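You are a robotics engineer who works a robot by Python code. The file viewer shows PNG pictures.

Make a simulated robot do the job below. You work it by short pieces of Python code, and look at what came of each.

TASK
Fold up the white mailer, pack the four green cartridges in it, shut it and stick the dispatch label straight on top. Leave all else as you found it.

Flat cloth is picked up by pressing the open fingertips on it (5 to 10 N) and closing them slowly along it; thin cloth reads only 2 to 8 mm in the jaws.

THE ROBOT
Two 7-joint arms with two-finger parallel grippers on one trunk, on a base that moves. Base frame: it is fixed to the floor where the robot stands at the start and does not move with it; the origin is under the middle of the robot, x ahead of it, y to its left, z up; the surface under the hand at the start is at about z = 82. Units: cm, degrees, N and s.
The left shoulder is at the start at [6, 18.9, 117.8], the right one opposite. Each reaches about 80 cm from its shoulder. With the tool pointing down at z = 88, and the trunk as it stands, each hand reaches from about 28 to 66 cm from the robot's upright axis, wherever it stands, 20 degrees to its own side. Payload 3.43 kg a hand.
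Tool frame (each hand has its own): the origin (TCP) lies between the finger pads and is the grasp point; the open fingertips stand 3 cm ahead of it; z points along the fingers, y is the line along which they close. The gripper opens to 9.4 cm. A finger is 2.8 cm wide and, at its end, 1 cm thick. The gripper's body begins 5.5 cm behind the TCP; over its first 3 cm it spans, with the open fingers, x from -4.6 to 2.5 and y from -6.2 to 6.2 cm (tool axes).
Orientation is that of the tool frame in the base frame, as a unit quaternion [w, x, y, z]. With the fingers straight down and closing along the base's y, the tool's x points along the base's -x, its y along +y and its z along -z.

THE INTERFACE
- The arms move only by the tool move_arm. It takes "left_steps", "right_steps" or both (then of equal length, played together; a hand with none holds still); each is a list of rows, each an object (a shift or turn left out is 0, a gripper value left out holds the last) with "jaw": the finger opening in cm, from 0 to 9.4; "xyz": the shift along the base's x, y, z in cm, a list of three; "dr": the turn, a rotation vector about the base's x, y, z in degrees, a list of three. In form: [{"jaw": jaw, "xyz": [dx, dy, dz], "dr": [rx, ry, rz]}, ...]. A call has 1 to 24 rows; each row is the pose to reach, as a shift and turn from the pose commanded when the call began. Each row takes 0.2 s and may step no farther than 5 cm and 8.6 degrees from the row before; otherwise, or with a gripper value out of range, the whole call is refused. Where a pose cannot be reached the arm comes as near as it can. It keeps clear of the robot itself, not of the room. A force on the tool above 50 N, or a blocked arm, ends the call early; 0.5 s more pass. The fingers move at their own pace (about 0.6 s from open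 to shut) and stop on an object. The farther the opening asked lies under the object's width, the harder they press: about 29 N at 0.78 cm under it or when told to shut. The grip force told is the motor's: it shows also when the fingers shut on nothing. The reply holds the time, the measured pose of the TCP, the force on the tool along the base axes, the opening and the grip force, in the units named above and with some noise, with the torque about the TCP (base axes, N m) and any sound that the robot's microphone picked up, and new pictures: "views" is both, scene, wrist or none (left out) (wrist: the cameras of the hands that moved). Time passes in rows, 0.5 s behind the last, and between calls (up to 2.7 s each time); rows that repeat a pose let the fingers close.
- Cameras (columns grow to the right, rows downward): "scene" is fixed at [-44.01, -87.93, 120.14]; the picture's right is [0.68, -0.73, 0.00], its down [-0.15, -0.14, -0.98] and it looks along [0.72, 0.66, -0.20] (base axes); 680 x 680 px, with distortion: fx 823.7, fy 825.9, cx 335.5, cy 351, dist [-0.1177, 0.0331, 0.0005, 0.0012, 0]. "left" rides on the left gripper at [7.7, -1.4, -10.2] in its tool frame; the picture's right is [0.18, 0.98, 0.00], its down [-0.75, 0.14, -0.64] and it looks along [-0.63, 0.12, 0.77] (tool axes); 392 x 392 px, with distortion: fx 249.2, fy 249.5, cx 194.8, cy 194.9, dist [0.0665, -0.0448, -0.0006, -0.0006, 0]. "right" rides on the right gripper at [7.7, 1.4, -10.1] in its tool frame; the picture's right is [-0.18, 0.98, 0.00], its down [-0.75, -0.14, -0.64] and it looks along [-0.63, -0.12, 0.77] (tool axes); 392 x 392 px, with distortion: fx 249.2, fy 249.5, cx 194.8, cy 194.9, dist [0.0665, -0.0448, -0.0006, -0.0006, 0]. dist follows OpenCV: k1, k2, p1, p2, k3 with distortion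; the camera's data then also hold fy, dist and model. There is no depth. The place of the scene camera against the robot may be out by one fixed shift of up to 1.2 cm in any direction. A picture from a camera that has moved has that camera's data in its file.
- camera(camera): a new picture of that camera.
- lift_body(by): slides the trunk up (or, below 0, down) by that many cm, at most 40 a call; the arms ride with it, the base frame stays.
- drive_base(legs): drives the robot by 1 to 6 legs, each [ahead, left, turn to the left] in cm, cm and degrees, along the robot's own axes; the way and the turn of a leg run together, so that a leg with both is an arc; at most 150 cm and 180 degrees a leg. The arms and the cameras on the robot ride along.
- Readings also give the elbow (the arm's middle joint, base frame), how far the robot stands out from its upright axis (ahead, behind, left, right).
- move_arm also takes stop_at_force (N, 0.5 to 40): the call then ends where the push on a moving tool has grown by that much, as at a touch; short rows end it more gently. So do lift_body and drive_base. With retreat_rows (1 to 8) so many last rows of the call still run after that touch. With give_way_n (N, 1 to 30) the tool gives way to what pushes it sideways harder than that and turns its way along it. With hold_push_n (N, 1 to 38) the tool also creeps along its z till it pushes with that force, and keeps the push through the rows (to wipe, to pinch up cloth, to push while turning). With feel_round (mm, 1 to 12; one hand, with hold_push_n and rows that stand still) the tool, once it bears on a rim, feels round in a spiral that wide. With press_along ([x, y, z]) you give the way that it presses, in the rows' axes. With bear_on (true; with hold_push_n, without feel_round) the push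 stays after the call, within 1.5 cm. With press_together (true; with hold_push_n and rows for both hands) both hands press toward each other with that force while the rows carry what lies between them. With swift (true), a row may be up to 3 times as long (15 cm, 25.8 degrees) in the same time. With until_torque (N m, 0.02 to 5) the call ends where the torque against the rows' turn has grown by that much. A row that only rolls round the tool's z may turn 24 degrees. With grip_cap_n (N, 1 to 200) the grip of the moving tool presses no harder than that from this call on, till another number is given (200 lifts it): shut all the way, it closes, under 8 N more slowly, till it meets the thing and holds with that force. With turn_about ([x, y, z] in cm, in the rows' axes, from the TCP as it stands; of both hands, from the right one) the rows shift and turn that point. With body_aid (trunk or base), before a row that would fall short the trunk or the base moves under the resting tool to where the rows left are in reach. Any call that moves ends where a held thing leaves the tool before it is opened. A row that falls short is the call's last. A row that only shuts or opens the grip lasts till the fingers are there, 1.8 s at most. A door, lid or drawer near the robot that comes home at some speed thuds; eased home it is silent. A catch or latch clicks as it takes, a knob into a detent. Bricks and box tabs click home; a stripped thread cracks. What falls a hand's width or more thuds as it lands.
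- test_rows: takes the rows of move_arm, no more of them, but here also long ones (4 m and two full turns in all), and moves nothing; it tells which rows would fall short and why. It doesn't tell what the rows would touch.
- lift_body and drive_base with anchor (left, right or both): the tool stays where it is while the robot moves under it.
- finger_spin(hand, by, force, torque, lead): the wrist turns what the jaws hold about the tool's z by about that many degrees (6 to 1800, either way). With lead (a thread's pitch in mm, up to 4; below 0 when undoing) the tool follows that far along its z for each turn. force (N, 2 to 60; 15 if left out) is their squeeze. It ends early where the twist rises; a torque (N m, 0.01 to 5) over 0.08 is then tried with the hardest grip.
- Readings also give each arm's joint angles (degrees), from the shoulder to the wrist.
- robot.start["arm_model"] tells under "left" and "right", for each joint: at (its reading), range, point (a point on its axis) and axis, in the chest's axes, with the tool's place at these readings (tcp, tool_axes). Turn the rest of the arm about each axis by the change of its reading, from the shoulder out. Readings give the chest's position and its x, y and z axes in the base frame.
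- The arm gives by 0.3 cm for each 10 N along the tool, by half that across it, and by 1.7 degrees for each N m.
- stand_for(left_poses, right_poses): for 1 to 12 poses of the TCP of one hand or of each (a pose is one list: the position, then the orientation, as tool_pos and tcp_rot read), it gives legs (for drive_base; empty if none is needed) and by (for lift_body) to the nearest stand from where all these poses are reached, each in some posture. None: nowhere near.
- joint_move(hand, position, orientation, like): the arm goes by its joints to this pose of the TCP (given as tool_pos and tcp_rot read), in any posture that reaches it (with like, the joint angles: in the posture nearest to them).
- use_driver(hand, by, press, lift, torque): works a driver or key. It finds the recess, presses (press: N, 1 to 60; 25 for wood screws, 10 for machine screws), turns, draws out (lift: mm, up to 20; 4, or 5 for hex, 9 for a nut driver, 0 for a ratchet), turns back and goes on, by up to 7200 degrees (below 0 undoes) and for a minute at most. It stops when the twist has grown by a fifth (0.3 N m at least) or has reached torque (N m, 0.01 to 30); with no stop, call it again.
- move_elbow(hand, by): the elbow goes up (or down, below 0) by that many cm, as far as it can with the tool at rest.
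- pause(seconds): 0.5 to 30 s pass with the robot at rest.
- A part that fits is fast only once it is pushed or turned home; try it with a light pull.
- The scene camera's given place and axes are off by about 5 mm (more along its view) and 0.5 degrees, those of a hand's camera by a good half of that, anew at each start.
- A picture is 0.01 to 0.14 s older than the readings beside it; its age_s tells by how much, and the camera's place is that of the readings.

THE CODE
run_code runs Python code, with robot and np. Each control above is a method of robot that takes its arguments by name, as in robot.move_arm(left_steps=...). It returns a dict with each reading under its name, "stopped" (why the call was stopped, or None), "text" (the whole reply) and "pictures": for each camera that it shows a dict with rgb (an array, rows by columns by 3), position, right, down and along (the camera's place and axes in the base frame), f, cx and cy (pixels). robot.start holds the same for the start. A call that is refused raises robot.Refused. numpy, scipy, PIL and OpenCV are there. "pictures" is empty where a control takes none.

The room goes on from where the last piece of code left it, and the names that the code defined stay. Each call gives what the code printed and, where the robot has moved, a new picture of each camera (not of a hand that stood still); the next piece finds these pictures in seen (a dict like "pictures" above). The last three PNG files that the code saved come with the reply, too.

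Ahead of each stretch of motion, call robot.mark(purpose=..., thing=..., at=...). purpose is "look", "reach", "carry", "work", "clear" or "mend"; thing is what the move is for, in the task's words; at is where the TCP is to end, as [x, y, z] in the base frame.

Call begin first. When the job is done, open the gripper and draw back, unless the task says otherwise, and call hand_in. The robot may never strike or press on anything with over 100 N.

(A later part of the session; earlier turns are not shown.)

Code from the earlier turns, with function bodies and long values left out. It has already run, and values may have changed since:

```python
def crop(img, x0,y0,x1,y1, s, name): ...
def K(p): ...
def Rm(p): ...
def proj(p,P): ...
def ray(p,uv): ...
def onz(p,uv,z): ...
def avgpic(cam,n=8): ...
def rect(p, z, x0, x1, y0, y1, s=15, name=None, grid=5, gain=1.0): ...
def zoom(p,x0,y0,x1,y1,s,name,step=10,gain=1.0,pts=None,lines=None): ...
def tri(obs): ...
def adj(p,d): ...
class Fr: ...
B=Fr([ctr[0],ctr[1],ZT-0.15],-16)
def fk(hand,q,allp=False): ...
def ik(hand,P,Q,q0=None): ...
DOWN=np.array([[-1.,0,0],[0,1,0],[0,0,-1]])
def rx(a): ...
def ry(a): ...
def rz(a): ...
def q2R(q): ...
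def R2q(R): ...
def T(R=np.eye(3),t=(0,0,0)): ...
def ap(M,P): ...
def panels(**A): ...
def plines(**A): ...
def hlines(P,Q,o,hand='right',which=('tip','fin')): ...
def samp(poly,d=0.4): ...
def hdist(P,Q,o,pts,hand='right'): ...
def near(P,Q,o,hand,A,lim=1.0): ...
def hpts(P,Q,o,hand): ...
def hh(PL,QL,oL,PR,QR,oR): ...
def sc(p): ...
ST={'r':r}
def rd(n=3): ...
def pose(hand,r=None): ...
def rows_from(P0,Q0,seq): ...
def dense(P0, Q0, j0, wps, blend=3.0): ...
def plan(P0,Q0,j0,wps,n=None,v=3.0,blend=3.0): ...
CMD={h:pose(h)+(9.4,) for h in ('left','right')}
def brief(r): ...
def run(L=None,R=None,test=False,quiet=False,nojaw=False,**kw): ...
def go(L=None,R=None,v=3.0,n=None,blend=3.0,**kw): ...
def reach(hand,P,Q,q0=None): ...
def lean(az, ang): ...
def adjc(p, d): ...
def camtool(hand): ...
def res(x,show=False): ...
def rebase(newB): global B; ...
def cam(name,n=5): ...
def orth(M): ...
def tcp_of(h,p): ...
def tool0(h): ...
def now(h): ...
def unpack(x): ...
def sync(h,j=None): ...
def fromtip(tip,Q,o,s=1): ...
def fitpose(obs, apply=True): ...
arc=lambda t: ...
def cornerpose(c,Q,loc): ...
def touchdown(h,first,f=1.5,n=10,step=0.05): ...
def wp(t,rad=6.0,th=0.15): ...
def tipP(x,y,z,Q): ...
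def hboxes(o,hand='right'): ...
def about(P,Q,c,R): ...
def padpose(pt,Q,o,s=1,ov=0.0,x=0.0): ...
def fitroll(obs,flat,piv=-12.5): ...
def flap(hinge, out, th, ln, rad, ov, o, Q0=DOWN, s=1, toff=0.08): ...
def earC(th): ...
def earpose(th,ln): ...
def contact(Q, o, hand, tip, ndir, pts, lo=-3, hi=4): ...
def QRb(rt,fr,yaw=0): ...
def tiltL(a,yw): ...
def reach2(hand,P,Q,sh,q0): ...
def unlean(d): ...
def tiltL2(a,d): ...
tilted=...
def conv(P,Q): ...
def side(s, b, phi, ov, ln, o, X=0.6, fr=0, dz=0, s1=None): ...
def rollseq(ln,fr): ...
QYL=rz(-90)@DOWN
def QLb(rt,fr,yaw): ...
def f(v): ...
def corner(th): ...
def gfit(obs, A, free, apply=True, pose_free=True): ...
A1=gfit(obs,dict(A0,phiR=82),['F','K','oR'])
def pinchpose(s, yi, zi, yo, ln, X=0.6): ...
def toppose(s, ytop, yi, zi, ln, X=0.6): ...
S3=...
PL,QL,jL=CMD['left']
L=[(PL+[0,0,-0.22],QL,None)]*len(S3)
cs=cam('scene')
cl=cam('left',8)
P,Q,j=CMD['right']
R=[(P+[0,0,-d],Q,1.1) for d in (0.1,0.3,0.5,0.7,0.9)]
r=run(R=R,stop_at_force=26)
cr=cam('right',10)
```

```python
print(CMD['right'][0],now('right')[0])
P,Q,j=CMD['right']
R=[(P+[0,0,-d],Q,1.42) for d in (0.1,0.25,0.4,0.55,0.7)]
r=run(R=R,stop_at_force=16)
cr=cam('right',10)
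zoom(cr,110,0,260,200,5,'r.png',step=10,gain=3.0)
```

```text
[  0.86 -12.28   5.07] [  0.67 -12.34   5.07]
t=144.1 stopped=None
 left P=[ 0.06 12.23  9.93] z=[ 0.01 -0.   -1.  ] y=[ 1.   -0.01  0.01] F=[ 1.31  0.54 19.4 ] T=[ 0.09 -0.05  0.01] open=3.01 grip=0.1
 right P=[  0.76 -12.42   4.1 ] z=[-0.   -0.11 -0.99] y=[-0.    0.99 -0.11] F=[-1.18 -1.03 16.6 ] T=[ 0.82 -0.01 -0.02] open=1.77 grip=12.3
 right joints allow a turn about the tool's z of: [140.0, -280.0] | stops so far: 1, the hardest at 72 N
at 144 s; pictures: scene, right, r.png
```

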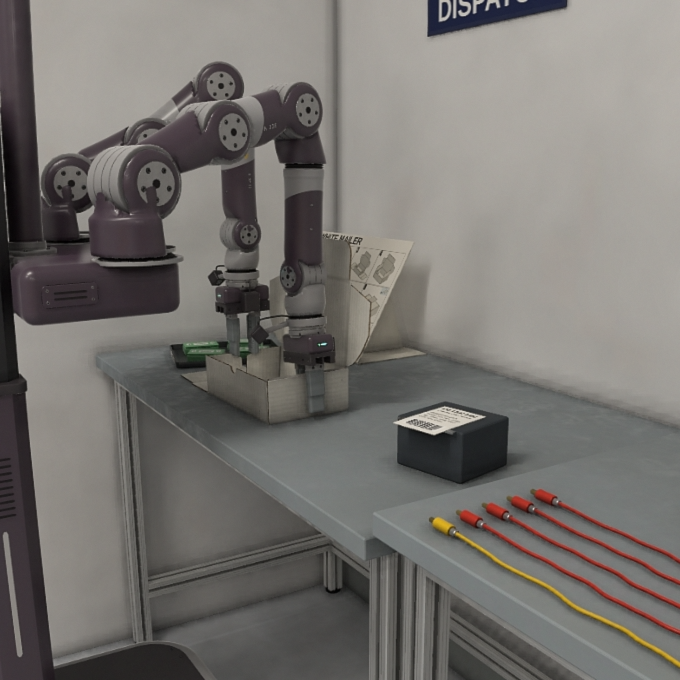

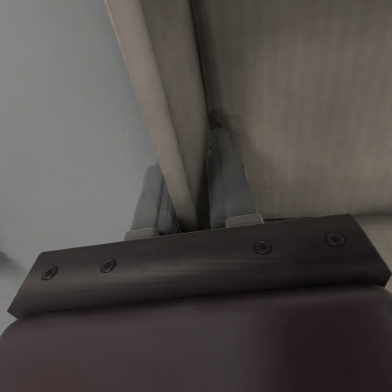

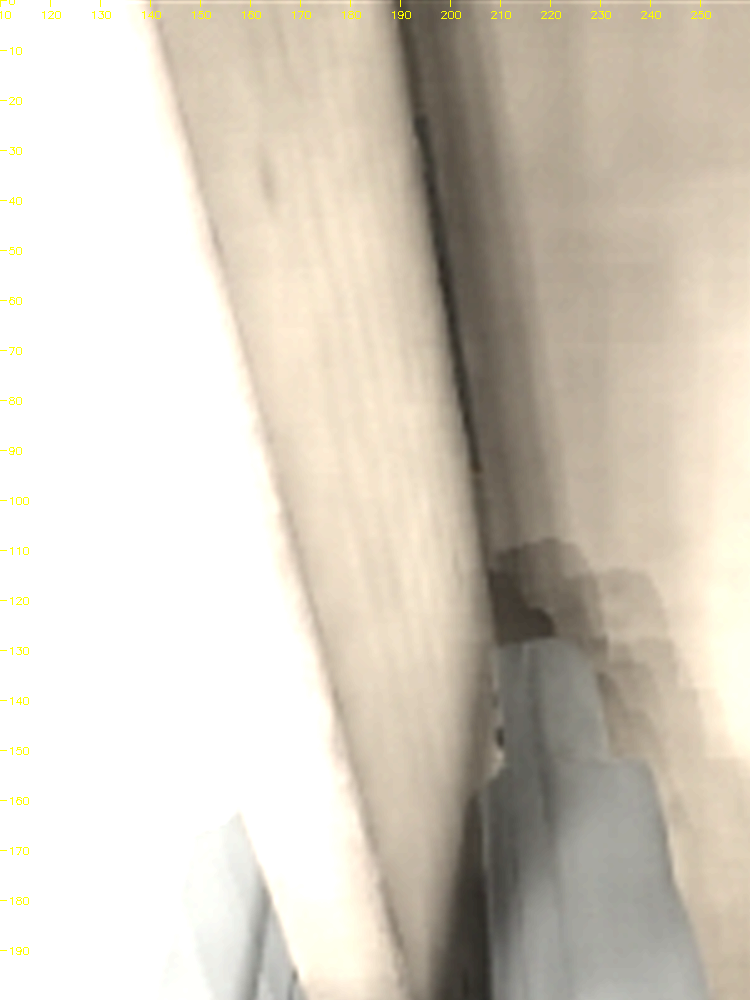

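```python
print([k for k in r.keys()])
cs=cam('scene',20); cr=cam('right',20)
zoom(cs,255,365,305,395,20,'s2.png',gain=1.3,step=5)
zoom(cr,170,0,230,130,8,'r.png',step=10,gain=3.5)
zoom(cr,90,0,260,240,4,'r2.png',step=10,gain=2.2)
for uv in [(193.5,23),(195.5,23),(204,94),(206,94),(188,0),(207,110)]: print(uv,onz(cr,uv,0.15))
print(cr['position'])
```

```text
['stopped', 'text', 'time_s', 'left_tool_pos', 'left_tcp_rot', 'left_wrist_force', 'left_ft_torque', 'left_opening', 'left_grip_force', 'left_joint angles', 'left_elbow', 'right_tool_pos', 'right_tcp_rot', 'right_wrist_force', 'right_ft_torque', 'right_opening', 'right_grip_force', 'right_joint angles', 'right_elbow', "right joints allow a turn about the tool's z of", 'trunk travel left (down, up)', 'robot x, y, heading', 'stands out', 'chest position', 'chest axes', 'stops so far', 'pictures']
(193.5, 23) [[ -5.66 -11.75   0.15]]
(195.5, 23) [[ -5.65 -11.66   0.15]]
(204, 94) [[ -2.41 -11.8    0.15]]
(206, 94) [[ -2.39 -11.69   0.15]]
(188, 0) [[ -6.53 -11.84   0.15]]
(207, 110) [[ -1.49 -11.77   0.15]]
[-7.18 -9.76 14.37]
at 144 s; pictures: s2.png, r.png, r2.png
```

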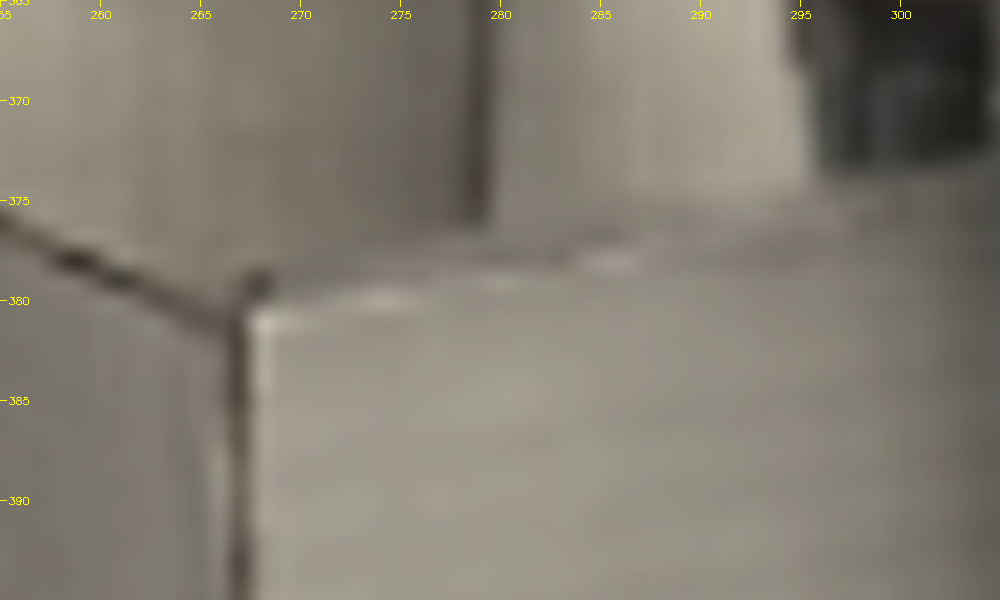

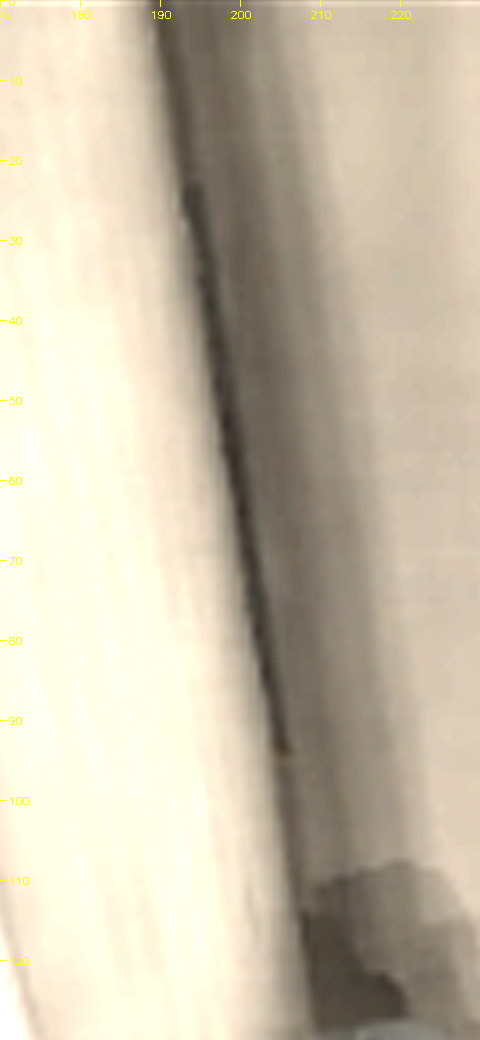

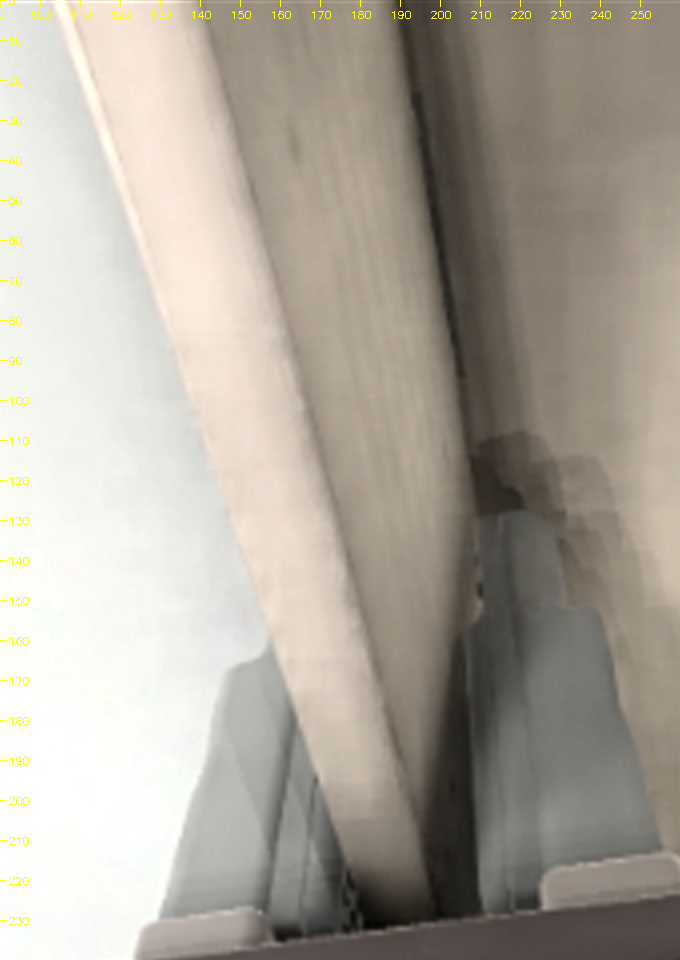

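```python
sync('right'); P,Q,j=CMD['right']
c=np.array([P[0],-12.6,7.6])
P2,Q2=about(P,Q,c,lean(90,2.0))
R=[(P+[0,0,0.2],Q,1.42),(P2+[0,0,0.35],Q2,0.6),(P2+[0,0,0.35],Q2,0.6)]
r=run(R=R)
cr=cam('right',15); cs=cam('scene',15)
zoom(cr,150,0,230,130,8,'r.png',step=10,gain=3.5)
zoom(cs,255,365,305,395,20,'s2.png',gain=1.3,step=5)
```

```text
t=144.9 stopped=None
 left P=[ 0.07 12.23  9.92] z=[ 0.01 -0.   -1.  ] y=[ 1.   -0.01  0.01] F=[ 0.15 -0.17 20.7 ] T=[ 0.06 -0.04  0.04] open=3.01 grip=0.1
 right P=[  0.84 -12.5    4.15] z=[-0.   -0.11 -0.99] y=[-0.01  0.99 -0.11] F=[-0.22  0.46  5.7 ] T=[ 1.89 -0.01  0.05] open=1.70 grip=28.7
 right joints allow a turn about the tool's z of: [130.0, -270.0] | stops so far: 1, the hardest at 72 N
at 145 s; pictures: scene, r.png, s2.png
```

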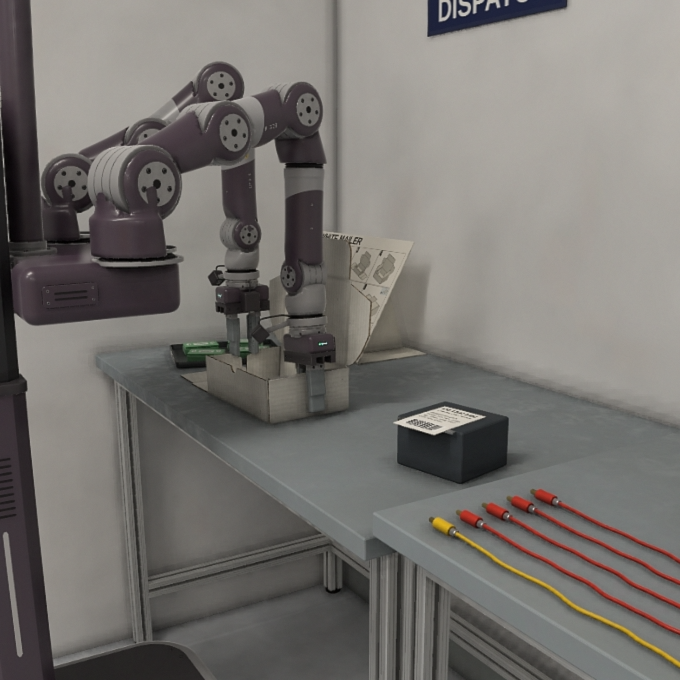

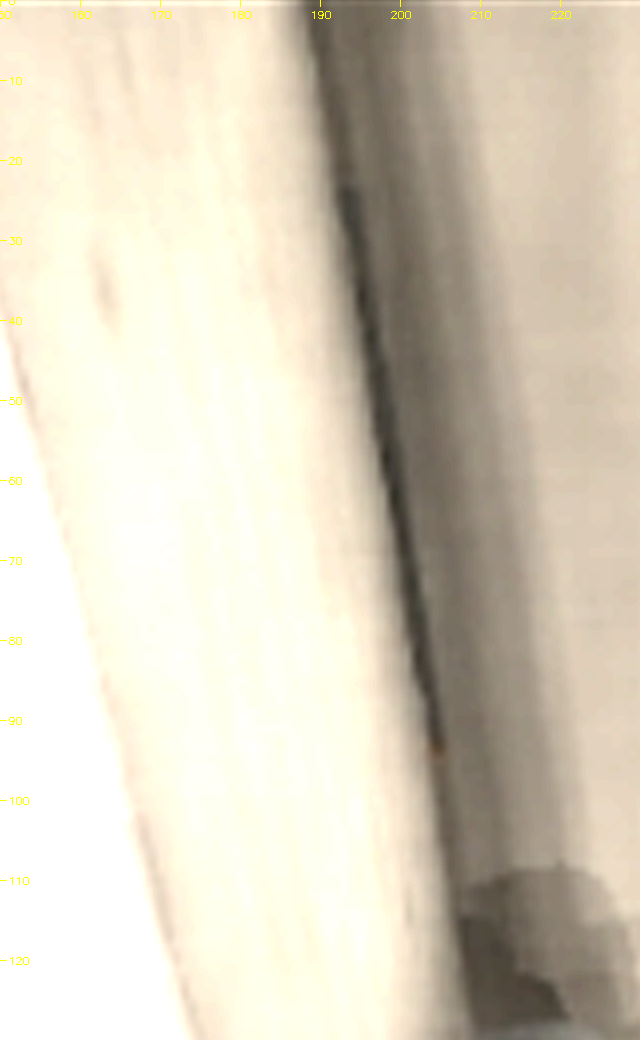

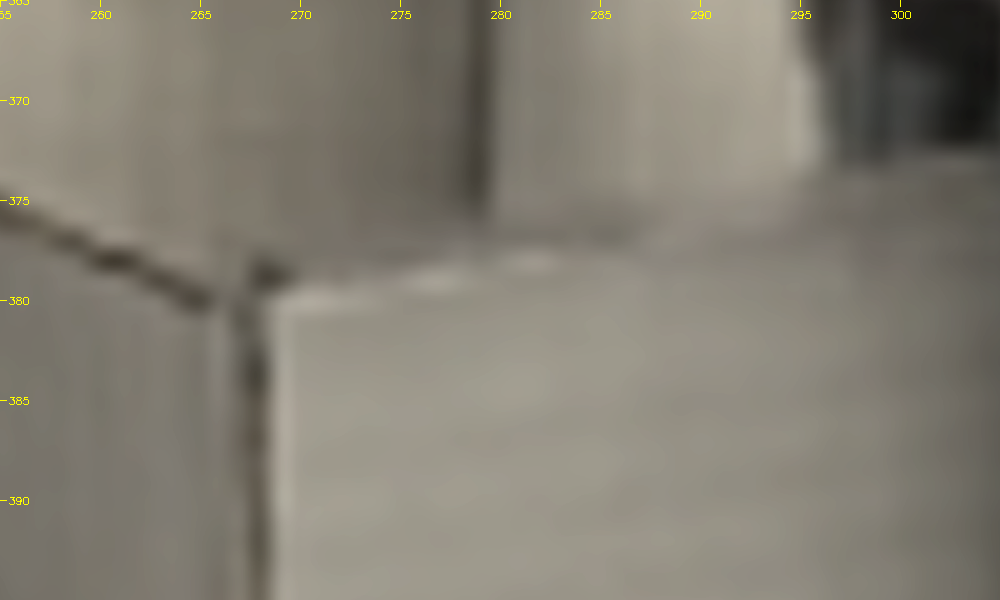

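```python
P3,Q3,_=CMD['right']
P4,Q4=about(P3,Q3,c,lean(90,-1.5))
R=[(P4+[0,0,-0.15],Q4,0.6),(P4+[0,0,-0.3],Q4,0.6),(P4+[0,0,-0.45],Q4,0.6),(P4+[0,0,-0.55],Q4,0.6)]
r=run(R=R,grip_cap_n=4)
cr=cam('right',15); cs=cam('scene',15)
zoom(cr,150,0,230,130,8,'r.png',step=10,gain=3.5)
zoom(cs,255,365,305,395,20,'s2.png',gain=1.3,step=5)
```

```text
t=145.8 stopped=None
 left P=[ 0.09 12.25  9.91] z=[ 0. -0. -1.] y=[ 1.   -0.01  0.  ] F=[ 0.96  1.9  19.1 ] T=[ 0.09 -0.06  0.01] open=3.00 grip=0.0
 right P=[  0.68 -12.48   3.53] z=[ 0.   -0.14 -0.99] y=[-0.01  0.99 -0.14] F=[ 1.34 -0.38  6.8 ] T=[ 0.36 -0.03 -0.01] open=2.10 grip=4.4
 right joints allow a turn about the tool's z of: [140.0, -280.0] | stops so far: 1, the hardest at 72 N
at 146 s; pictures: scene, right, r.png, s2.png
```

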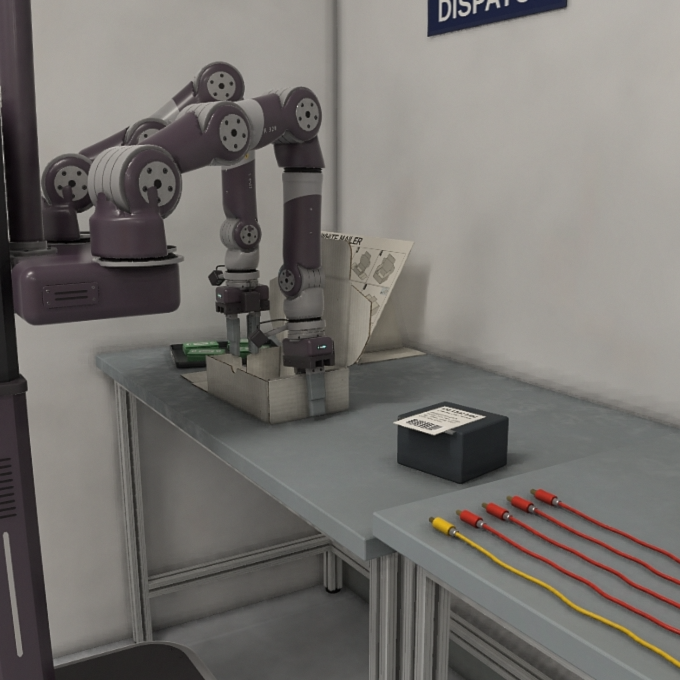

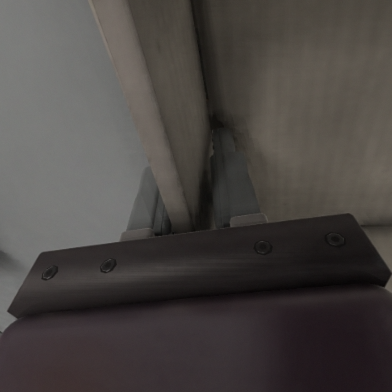

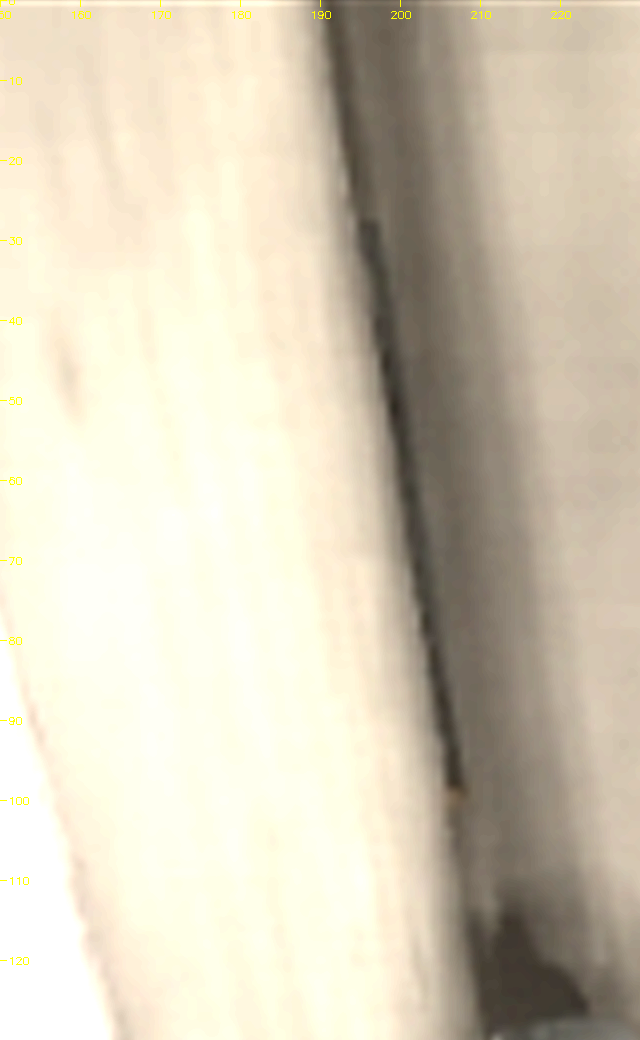

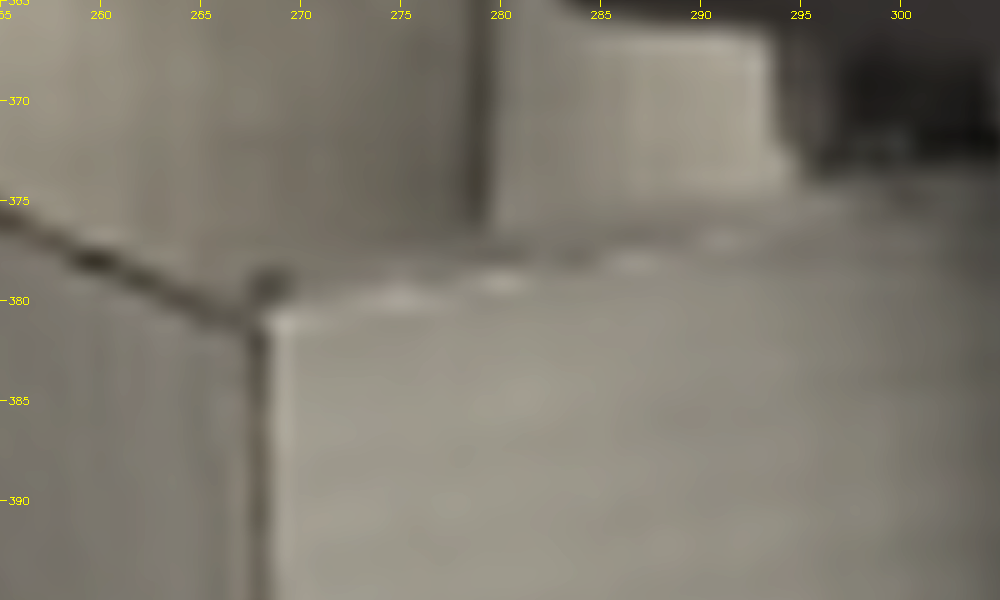

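```python
P,Q,_=CMD['right']
P5,Q5=about(P,Q,c,lean(90,-3))
R=[(P+[0,0.2,0.15],Q,2.8),(P5+[0,0.25,0.9],Q5,2.8)]
r=run(R=R,grip_cap_n=200)
cr=cam('right',15); cs=cam('scene',15)
zoom(cr,70,0,270,240,4,'r.png',step=10,gain=2.5)
zoom(cs,255,365,305,395,20,'s2.png',gain=1.3,step=5)
```

```text
t=146.8 stopped=None
 left P=[ 0.09 12.19  9.91] z=[ 0. -0. -1.] y=[ 1.   -0.01  0.  ] F=[-1.08 -1.41 19.3 ] T=[ 0.06 -0.09  0.01] open=3.01 grip=0.1
 right P=[  0.55 -12.01   4.2 ] z=[-0.   -0.1  -0.99] y=[-0.01  0.99 -0.1 ] F=[0.1  0.02 1.  ] T=[-0.01 -0.01  0.01] open=2.81 grip=0.1
 right joints allow a turn about the tool's z of: [140.0, -280.0] | stops so far: 1, the hardest at 72 N
at 147 s; pictures: scene, right, r.png, s2.png
```

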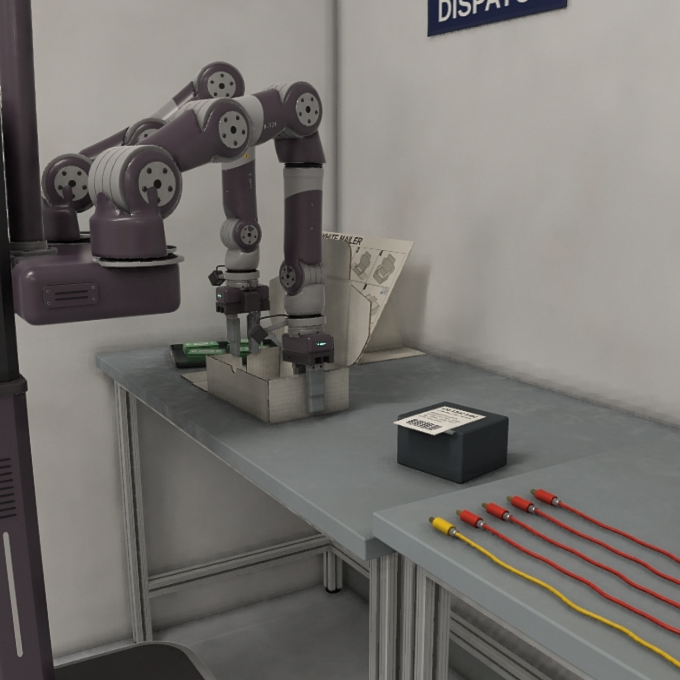

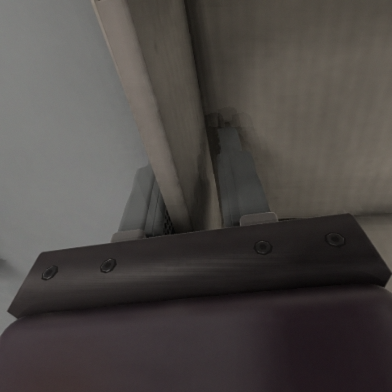

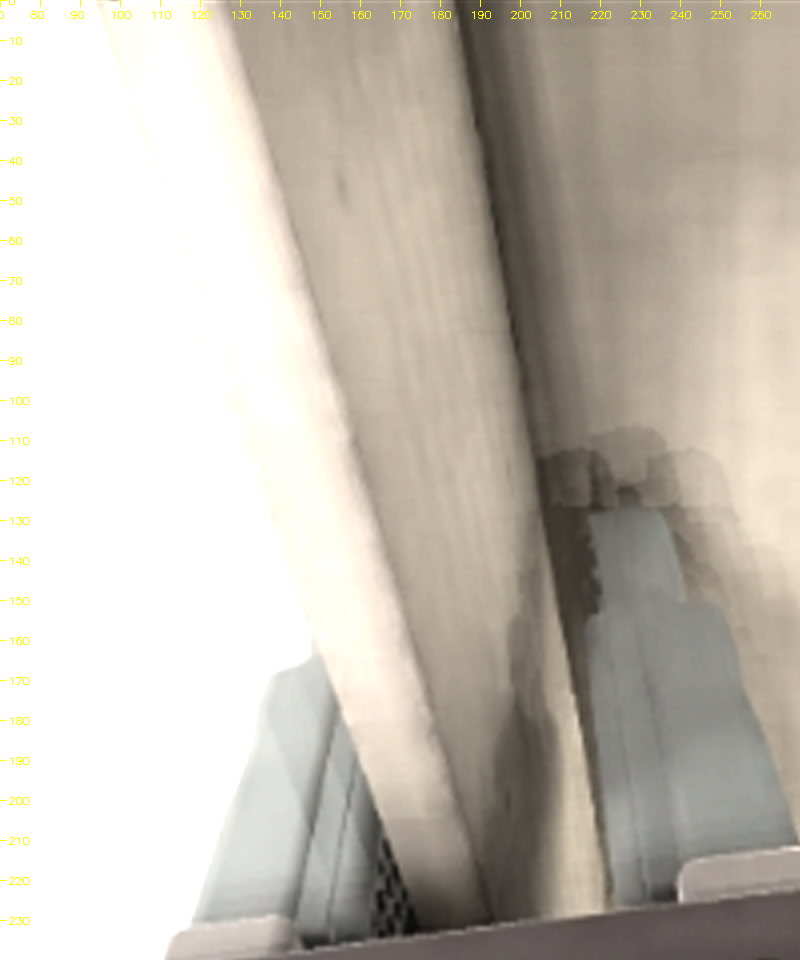

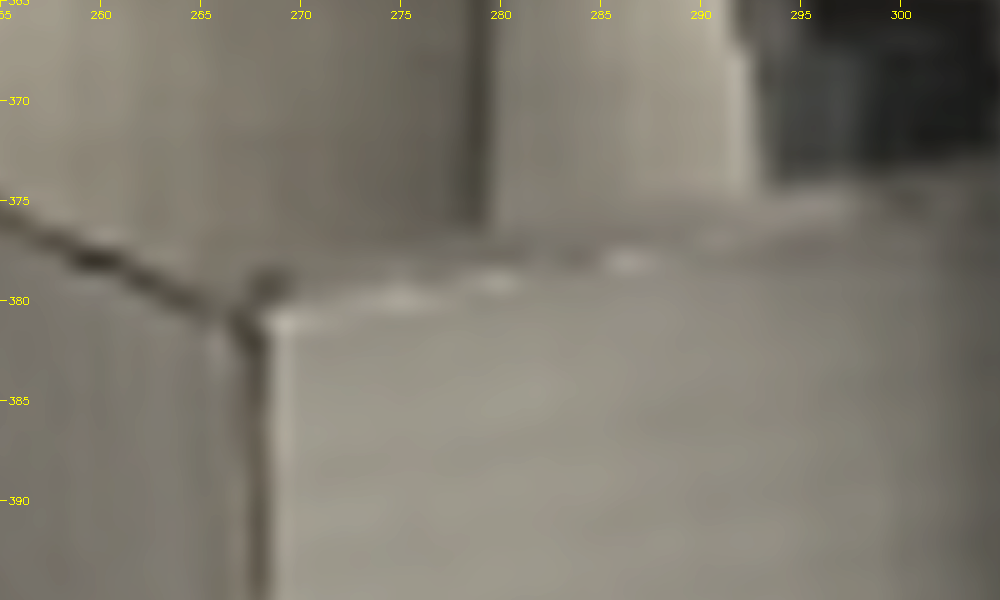

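```python
for uv in [(95,0),(128,0),(150,165),(172,165),(174,230),(193,230)]: print(uv,onz(cr,uv,7.68))
for uv in [(183.5,0),(203,110),(222,225)]: print(uv,onz(cr,uv,0.2))
print(now('right')[0],CMD['right'][0])
```

```text
(95, 0) [[ -7.22 -12.54   7.68]]
(128, 0) [[ -7.09 -11.81   7.68]]
(150, 165) [[ -2.88 -12.65   7.68]]
(172, 165) [[ -2.79 -11.91   7.68]]
(174, 230) [[  0.41 -12.62   7.68]]
(193, 230) [[  0.47 -11.82   7.68]]
(183.5, 0) [[ -6.57 -11.68   0.2 ]]
(203, 110) [[ -1.52 -11.63   0.2 ]]
(222, 225) [[  8.42 -11.65   0.2 ]]
[  0.7  -11.98   4.16] [  0.69 -11.9    4.82]
at 147 s; pictures: none, as the robot has not moved
```

```python
sync('right')
X=0.6
R=[(np.array([X,-12.05,5.6]),lean(90,3)@DOWN,2.8),(np.array([X,-12.15,7.4]),lean(90,1)@DOWN,2.8),(np.array([X,-12.22,8.65]),DOWN,2.2),(np.array([X,-12.22,8.65]),DOWN,0.)]
robot.mark(purpose='work',thing='top of the right side wall (press the tabs home)',at=list(B.w([X,-12.22,8.2])))
r=run(R=R,grip_cap_n=10)
P,Q,_=CMD['right']
r=run(R=[(P+[0,0,-d],Q,0.) for d in (0.25,0.5,0.7,0.9,1.1,1.3,1.5)],stop_at_force=32)
cr=cam('right',15); cs=cam('scene',15)
zoom(cr,100,0,270,240,4,'r.png',step=10,gain=2.5)
zoom(cs,255,365,305,395,20,'s2.png',gain=1.3,step=5)
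```

```text
t=149.8 stopped=None
 left P=[ 0.1  12.22  9.9 ] z=[ 0.01 -0.   -1.  ] y=[ 1.   -0.01  0.01] F=[-0.42  0.41 20.  ] T=[ 0.07 -0.04  0.02] open=3.01 grip=0.0
 right P=[  0.38 -12.36   8.72] z=[ 0.01 -0.   -1.  ] y=[ 0.  1. -0.] F=[-0.27 -0.17 -0.1 ] T=[ 0.07 -0.01  0.1 ] open=0.89 grip=13.5
 right joints allow a turn about the tool's z of: [180.0, -200.0] | stops so far: 1, the hardest at 72 N
t=151.5 stopped=None
 left P=[ 0.08 12.25  9.91] z=[ 0.01 -0.   -1.  ] y=[ 1.   -0.01  0.01] F=[ 1.17 -0.11 19.3 ] T=[ 0.06 -0.12  0.02] open=3.01 grip=0.1
 right P=[  0.4  -12.19   8.04] z=[ 0.01 -0.   -1.  ] y=[ 0.  1. -0.] F=[ 0.96  1.07 31.5 ] T=[-0.02  0.04  0.12] open=0.93 grip=14.5
 right joints allow a turn about the tool's z of: [320.0, -340.0] | heard: click, click | stops so far: 1, the hardest at 72 N
at 152 s; pictures: scene, right, r.png, s2.png
```

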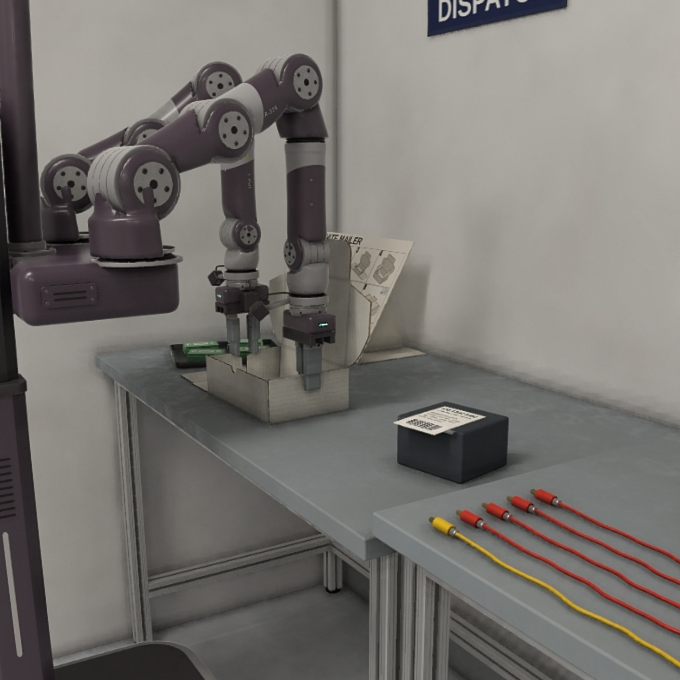

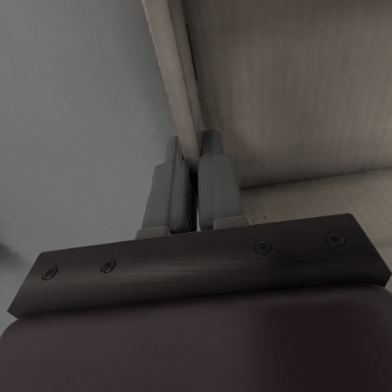

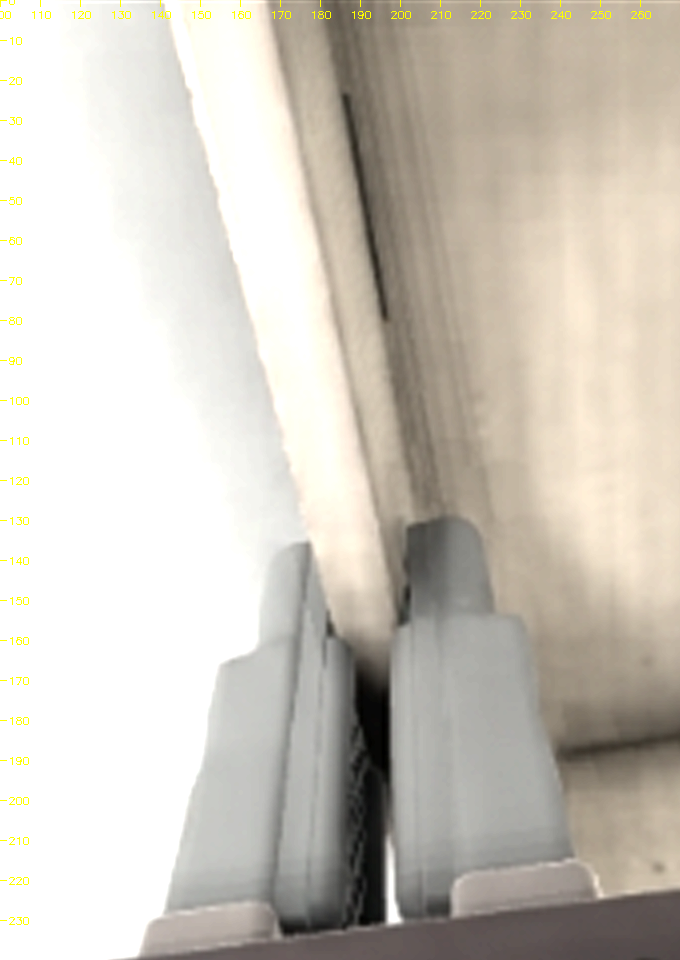

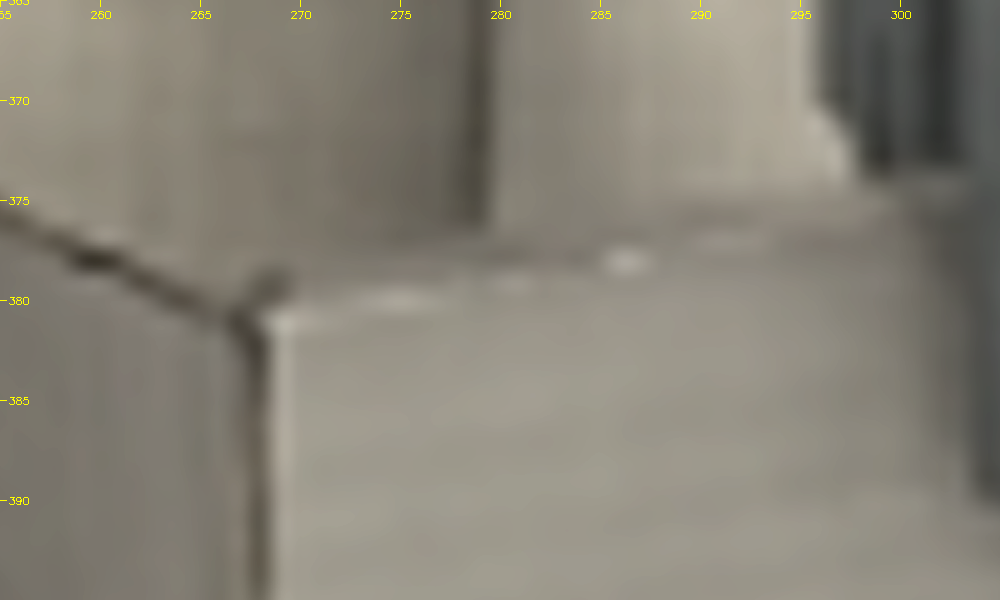

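```python
cl=cam('left',8); cs=cam('scene',8); cr=cam('right',8)
A1.update(sR=90,iR=90,oR=90,F=88,K=88,KL=87)
zoom(cl,30,0,350,210,3.5,'l.png',step=10,gain=1.5,lines=plines(**A1))
Pm,Qm=now('right'); print(Pm,Qm)
CMD['right']=(Pm-[0,0,0.94],Qm,0.)
PRH,QRH=Pm+[0,0,0.03],Qm
def tiltR(a,dz=0): 
    P,Q=about(PRH,QRH,[0,-12.6,0],rx(a)); return P+[0,0,dz],Q,0.
Pm,Qm=now('left'); print(Pm,CMD['left'][0])
CMD['left']=(Pm-[0,0,0.6],Qm,3.2)
pin=side(1,13,2,1.5,32,0)
print('pin',pin[0],'lowest',pin[0]+pin[1]@[0,1,3],'lead',pin[0]+pin[1]@[0,-1,3])
Qa=lean(90,10)@rz(-55)@DOWN; Qb=lean(90,24)@rz(-15)@DOWN
wps=[(tipP(0,12.6,9.2,QYL),QYL,3.2),(tipP(-1.5,20,11,Qa),Qa,1.5),(tipP(-0.3,28.5,8.5,Qb),Qb,0.),(pin[0]+[0,2.6,1.2],pin[1],0.),(pin[0]+[0,1.4,0.1],pin[1],0.)]
Ls=plan(*CMD['left'],wps,n=18,blend=1.5)
al=[0,0,0,0,0.3,1,2,3,4,5,6,6.7,7,7,7,7,7,7]
Rs=[tiltR(a,-0.5 if i==0 else 0) for i,a in enumerate(al)]
for (P,Q,o),a in zip(Ls,al):
    Mt=T(rx(a),np.array([0,-12.6,0])-rx(a)@np.array([0,-12.6,0])); Mi=np.linalg.inv(Mt)
    print((P+Q@[0,0,3]).round(1),a,[s for s in near(ap(Mi,P),Mi[:3,:3]@Q,o,'left',A1,1.2) if 'table' not in s])
rest=[side(1,b,ph,ov,ln,o) for b,ph,ov,ln,o in [(13,2,1.5,32,0),(20,16,1.5,33,0),(37,22,1.5,28,0.6),(63,22,1.45,12,4.2),(90,25,1.55,3,7),(90,80,1.9,8,7)]]
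t=run(Ls+rest,Rs+[tiltR(0)]*6,test=True)
```

```text
[  0.42 -12.15   8.08] [[-1.   -0.    0.01]
 [-0.    1.   -0.  ]
 [-0.01 -0.   -1.  ]]
[-0.07 12.38  9.72] [ 0.08 12.4   9.23]
pin [ 0.6  29.25  4.5 ] lowest [ 0.6  28.51  1.43] lead [ 0.6  26.81  2.49]
[-0.  12.5  7.3] 0 ['tip-FL 0.2', 'tip-KL 0.2']
[-0.1 12.9  9.2] 0 []
[-0.4 14.2  9.6] 0 []
[-0.6 15.6  9.9] 0 []
[-0.9 16.9 10.2] 0.3 []
[-1.2 18.3 10.6] 1 []
[-1.4 19.7 10.9] 2 []
[-1.4 21.  10.7] 3 []
[-1.2 22.4 10.3] 4 []
[-1.  23.7  9.9] 5 []
[-0.9 25.   9.5] 6 []
[-0.6 26.4  9.1] 6.7 []
[-0.4 27.7  8.7] 7 []
[-0.2 28.8  7.6] 7 []
[ 0.2 29.5  5.5] 7 []
[ 0.5 30.   3.7] 7 []
[ 0.6 29.6  2.5] 7 []
[ 0.6 29.1  2.1] 7 []
left hand would fall short: row 1, 2 (row 1: joint 5 at its end (1 is at the shoulder); short by 0.8 cm and 0.0 degrees; another posture of the arm reaches the last pose; with body_aid the robot looks for a place from which the rows are in reach)
at 152 s; pictures: scene, l.png
```

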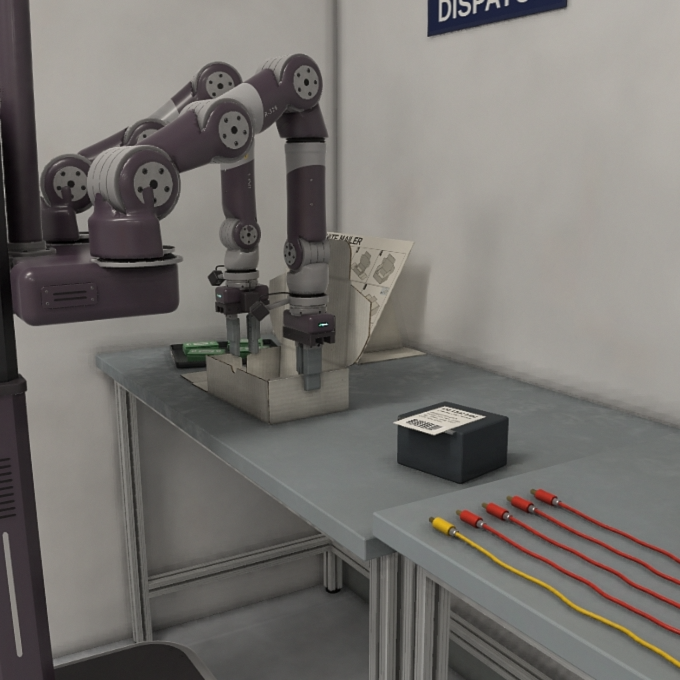

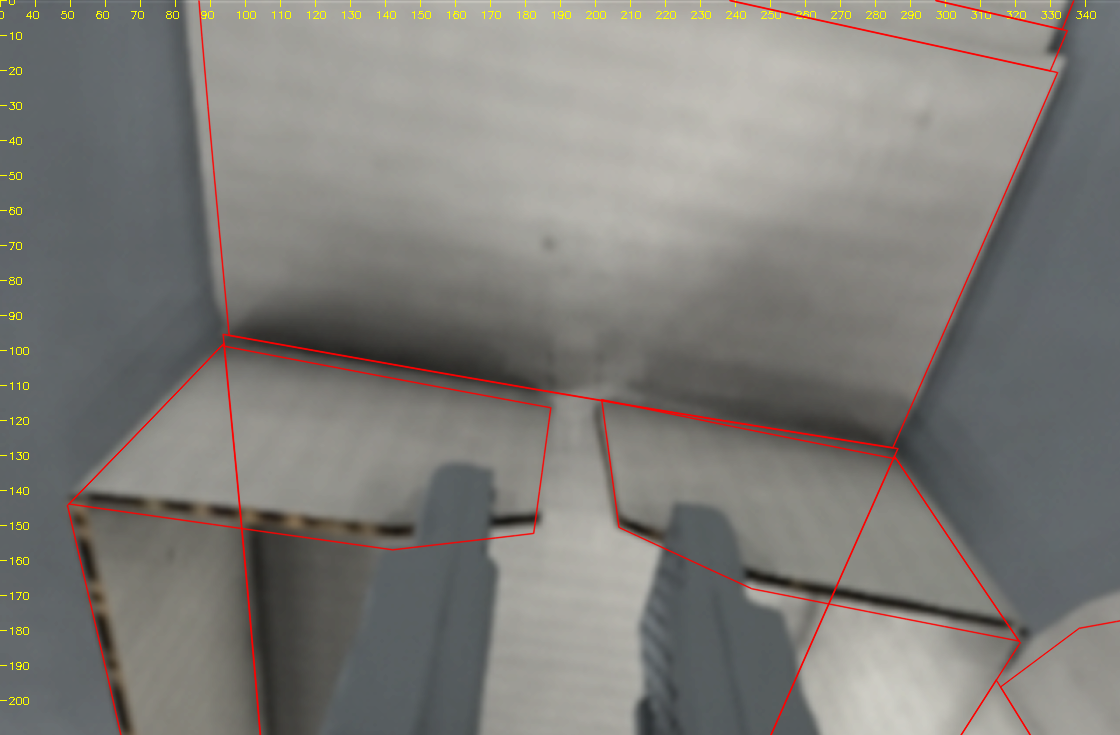

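```python
ok=False
for ln0,aw in [(3,0),(3,3),(0,4),(5,4)]:
    Q0=lean(0,aw)@lean(90,ln0)@QYL
    wps=[(tipP(0,12.6,9.2,Q0),Q0,3.2),(tipP(-1.5,20,11,Qa),Qa,1.5),(tipP(-0.3,28.5,8.5,Qb),Qb,0.),(pin[0]+[0,2.6,1.2],pin[1],0.),(pin[0]+[0,1.4,0.1],pin[1],0.)]
    Ls=plan(*CMD['left'],wps,n=18,blend=1.5)
    Ls=[(P,Q,3.2 if i<2 else 0.) for i,(P,Q,o) in enumerate(Ls)]
    t=run(Ls+rest,Rs+[tiltR(0)]*6,test=True)
    if 'every row' in t['text']: ok=True; break
if ok:
    robot.mark(purpose='reach',thing='left side wall of the white mailer',at=list(B.w(Ls[-1][0])))
    r=run(Ls,Rs,grip_cap_n=200)
    cl=cam('left',8); cs=cam('scene',8)
    zoom(cl,0,0,392,260,3,'l.png',step=20,gain=1.5,lines=tilted(7,A1,-12.6))
    zoom(cs,130,230,400,440,4,'s2.png',gain=1.3,lines=tilted(7,A1,-12.6))
```

```text
every row is in reach
t=156.3 stopped=None
 left P=[ 0.92 30.38  4.93] z=[-0.01 -0.54 -0.84] y=[-0.01  0.84 -0.54] F=[-0.22  0.05 -0.8 ] T=[-0.03  0.    0.  ] open=0.00 grip=22.1
 right P=[  0.6  -13.42   8.15] z=[-0.    0.11 -0.99] y=[0.   0.99 0.11] F=[ 0.41  0.42 -0.5 ] T=[-0.14  0.04 -0.03] open=0.91 grip=29.0
 left joints allow a turn about the tool's z of: [270.0, -70.0] | right joints allow a turn about the tool's z of: [90.0, -340.0] | stops so far: 1, the hardest at 72 N
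at 156 s; pictures: scene, right, left, l.png, s2.png
```

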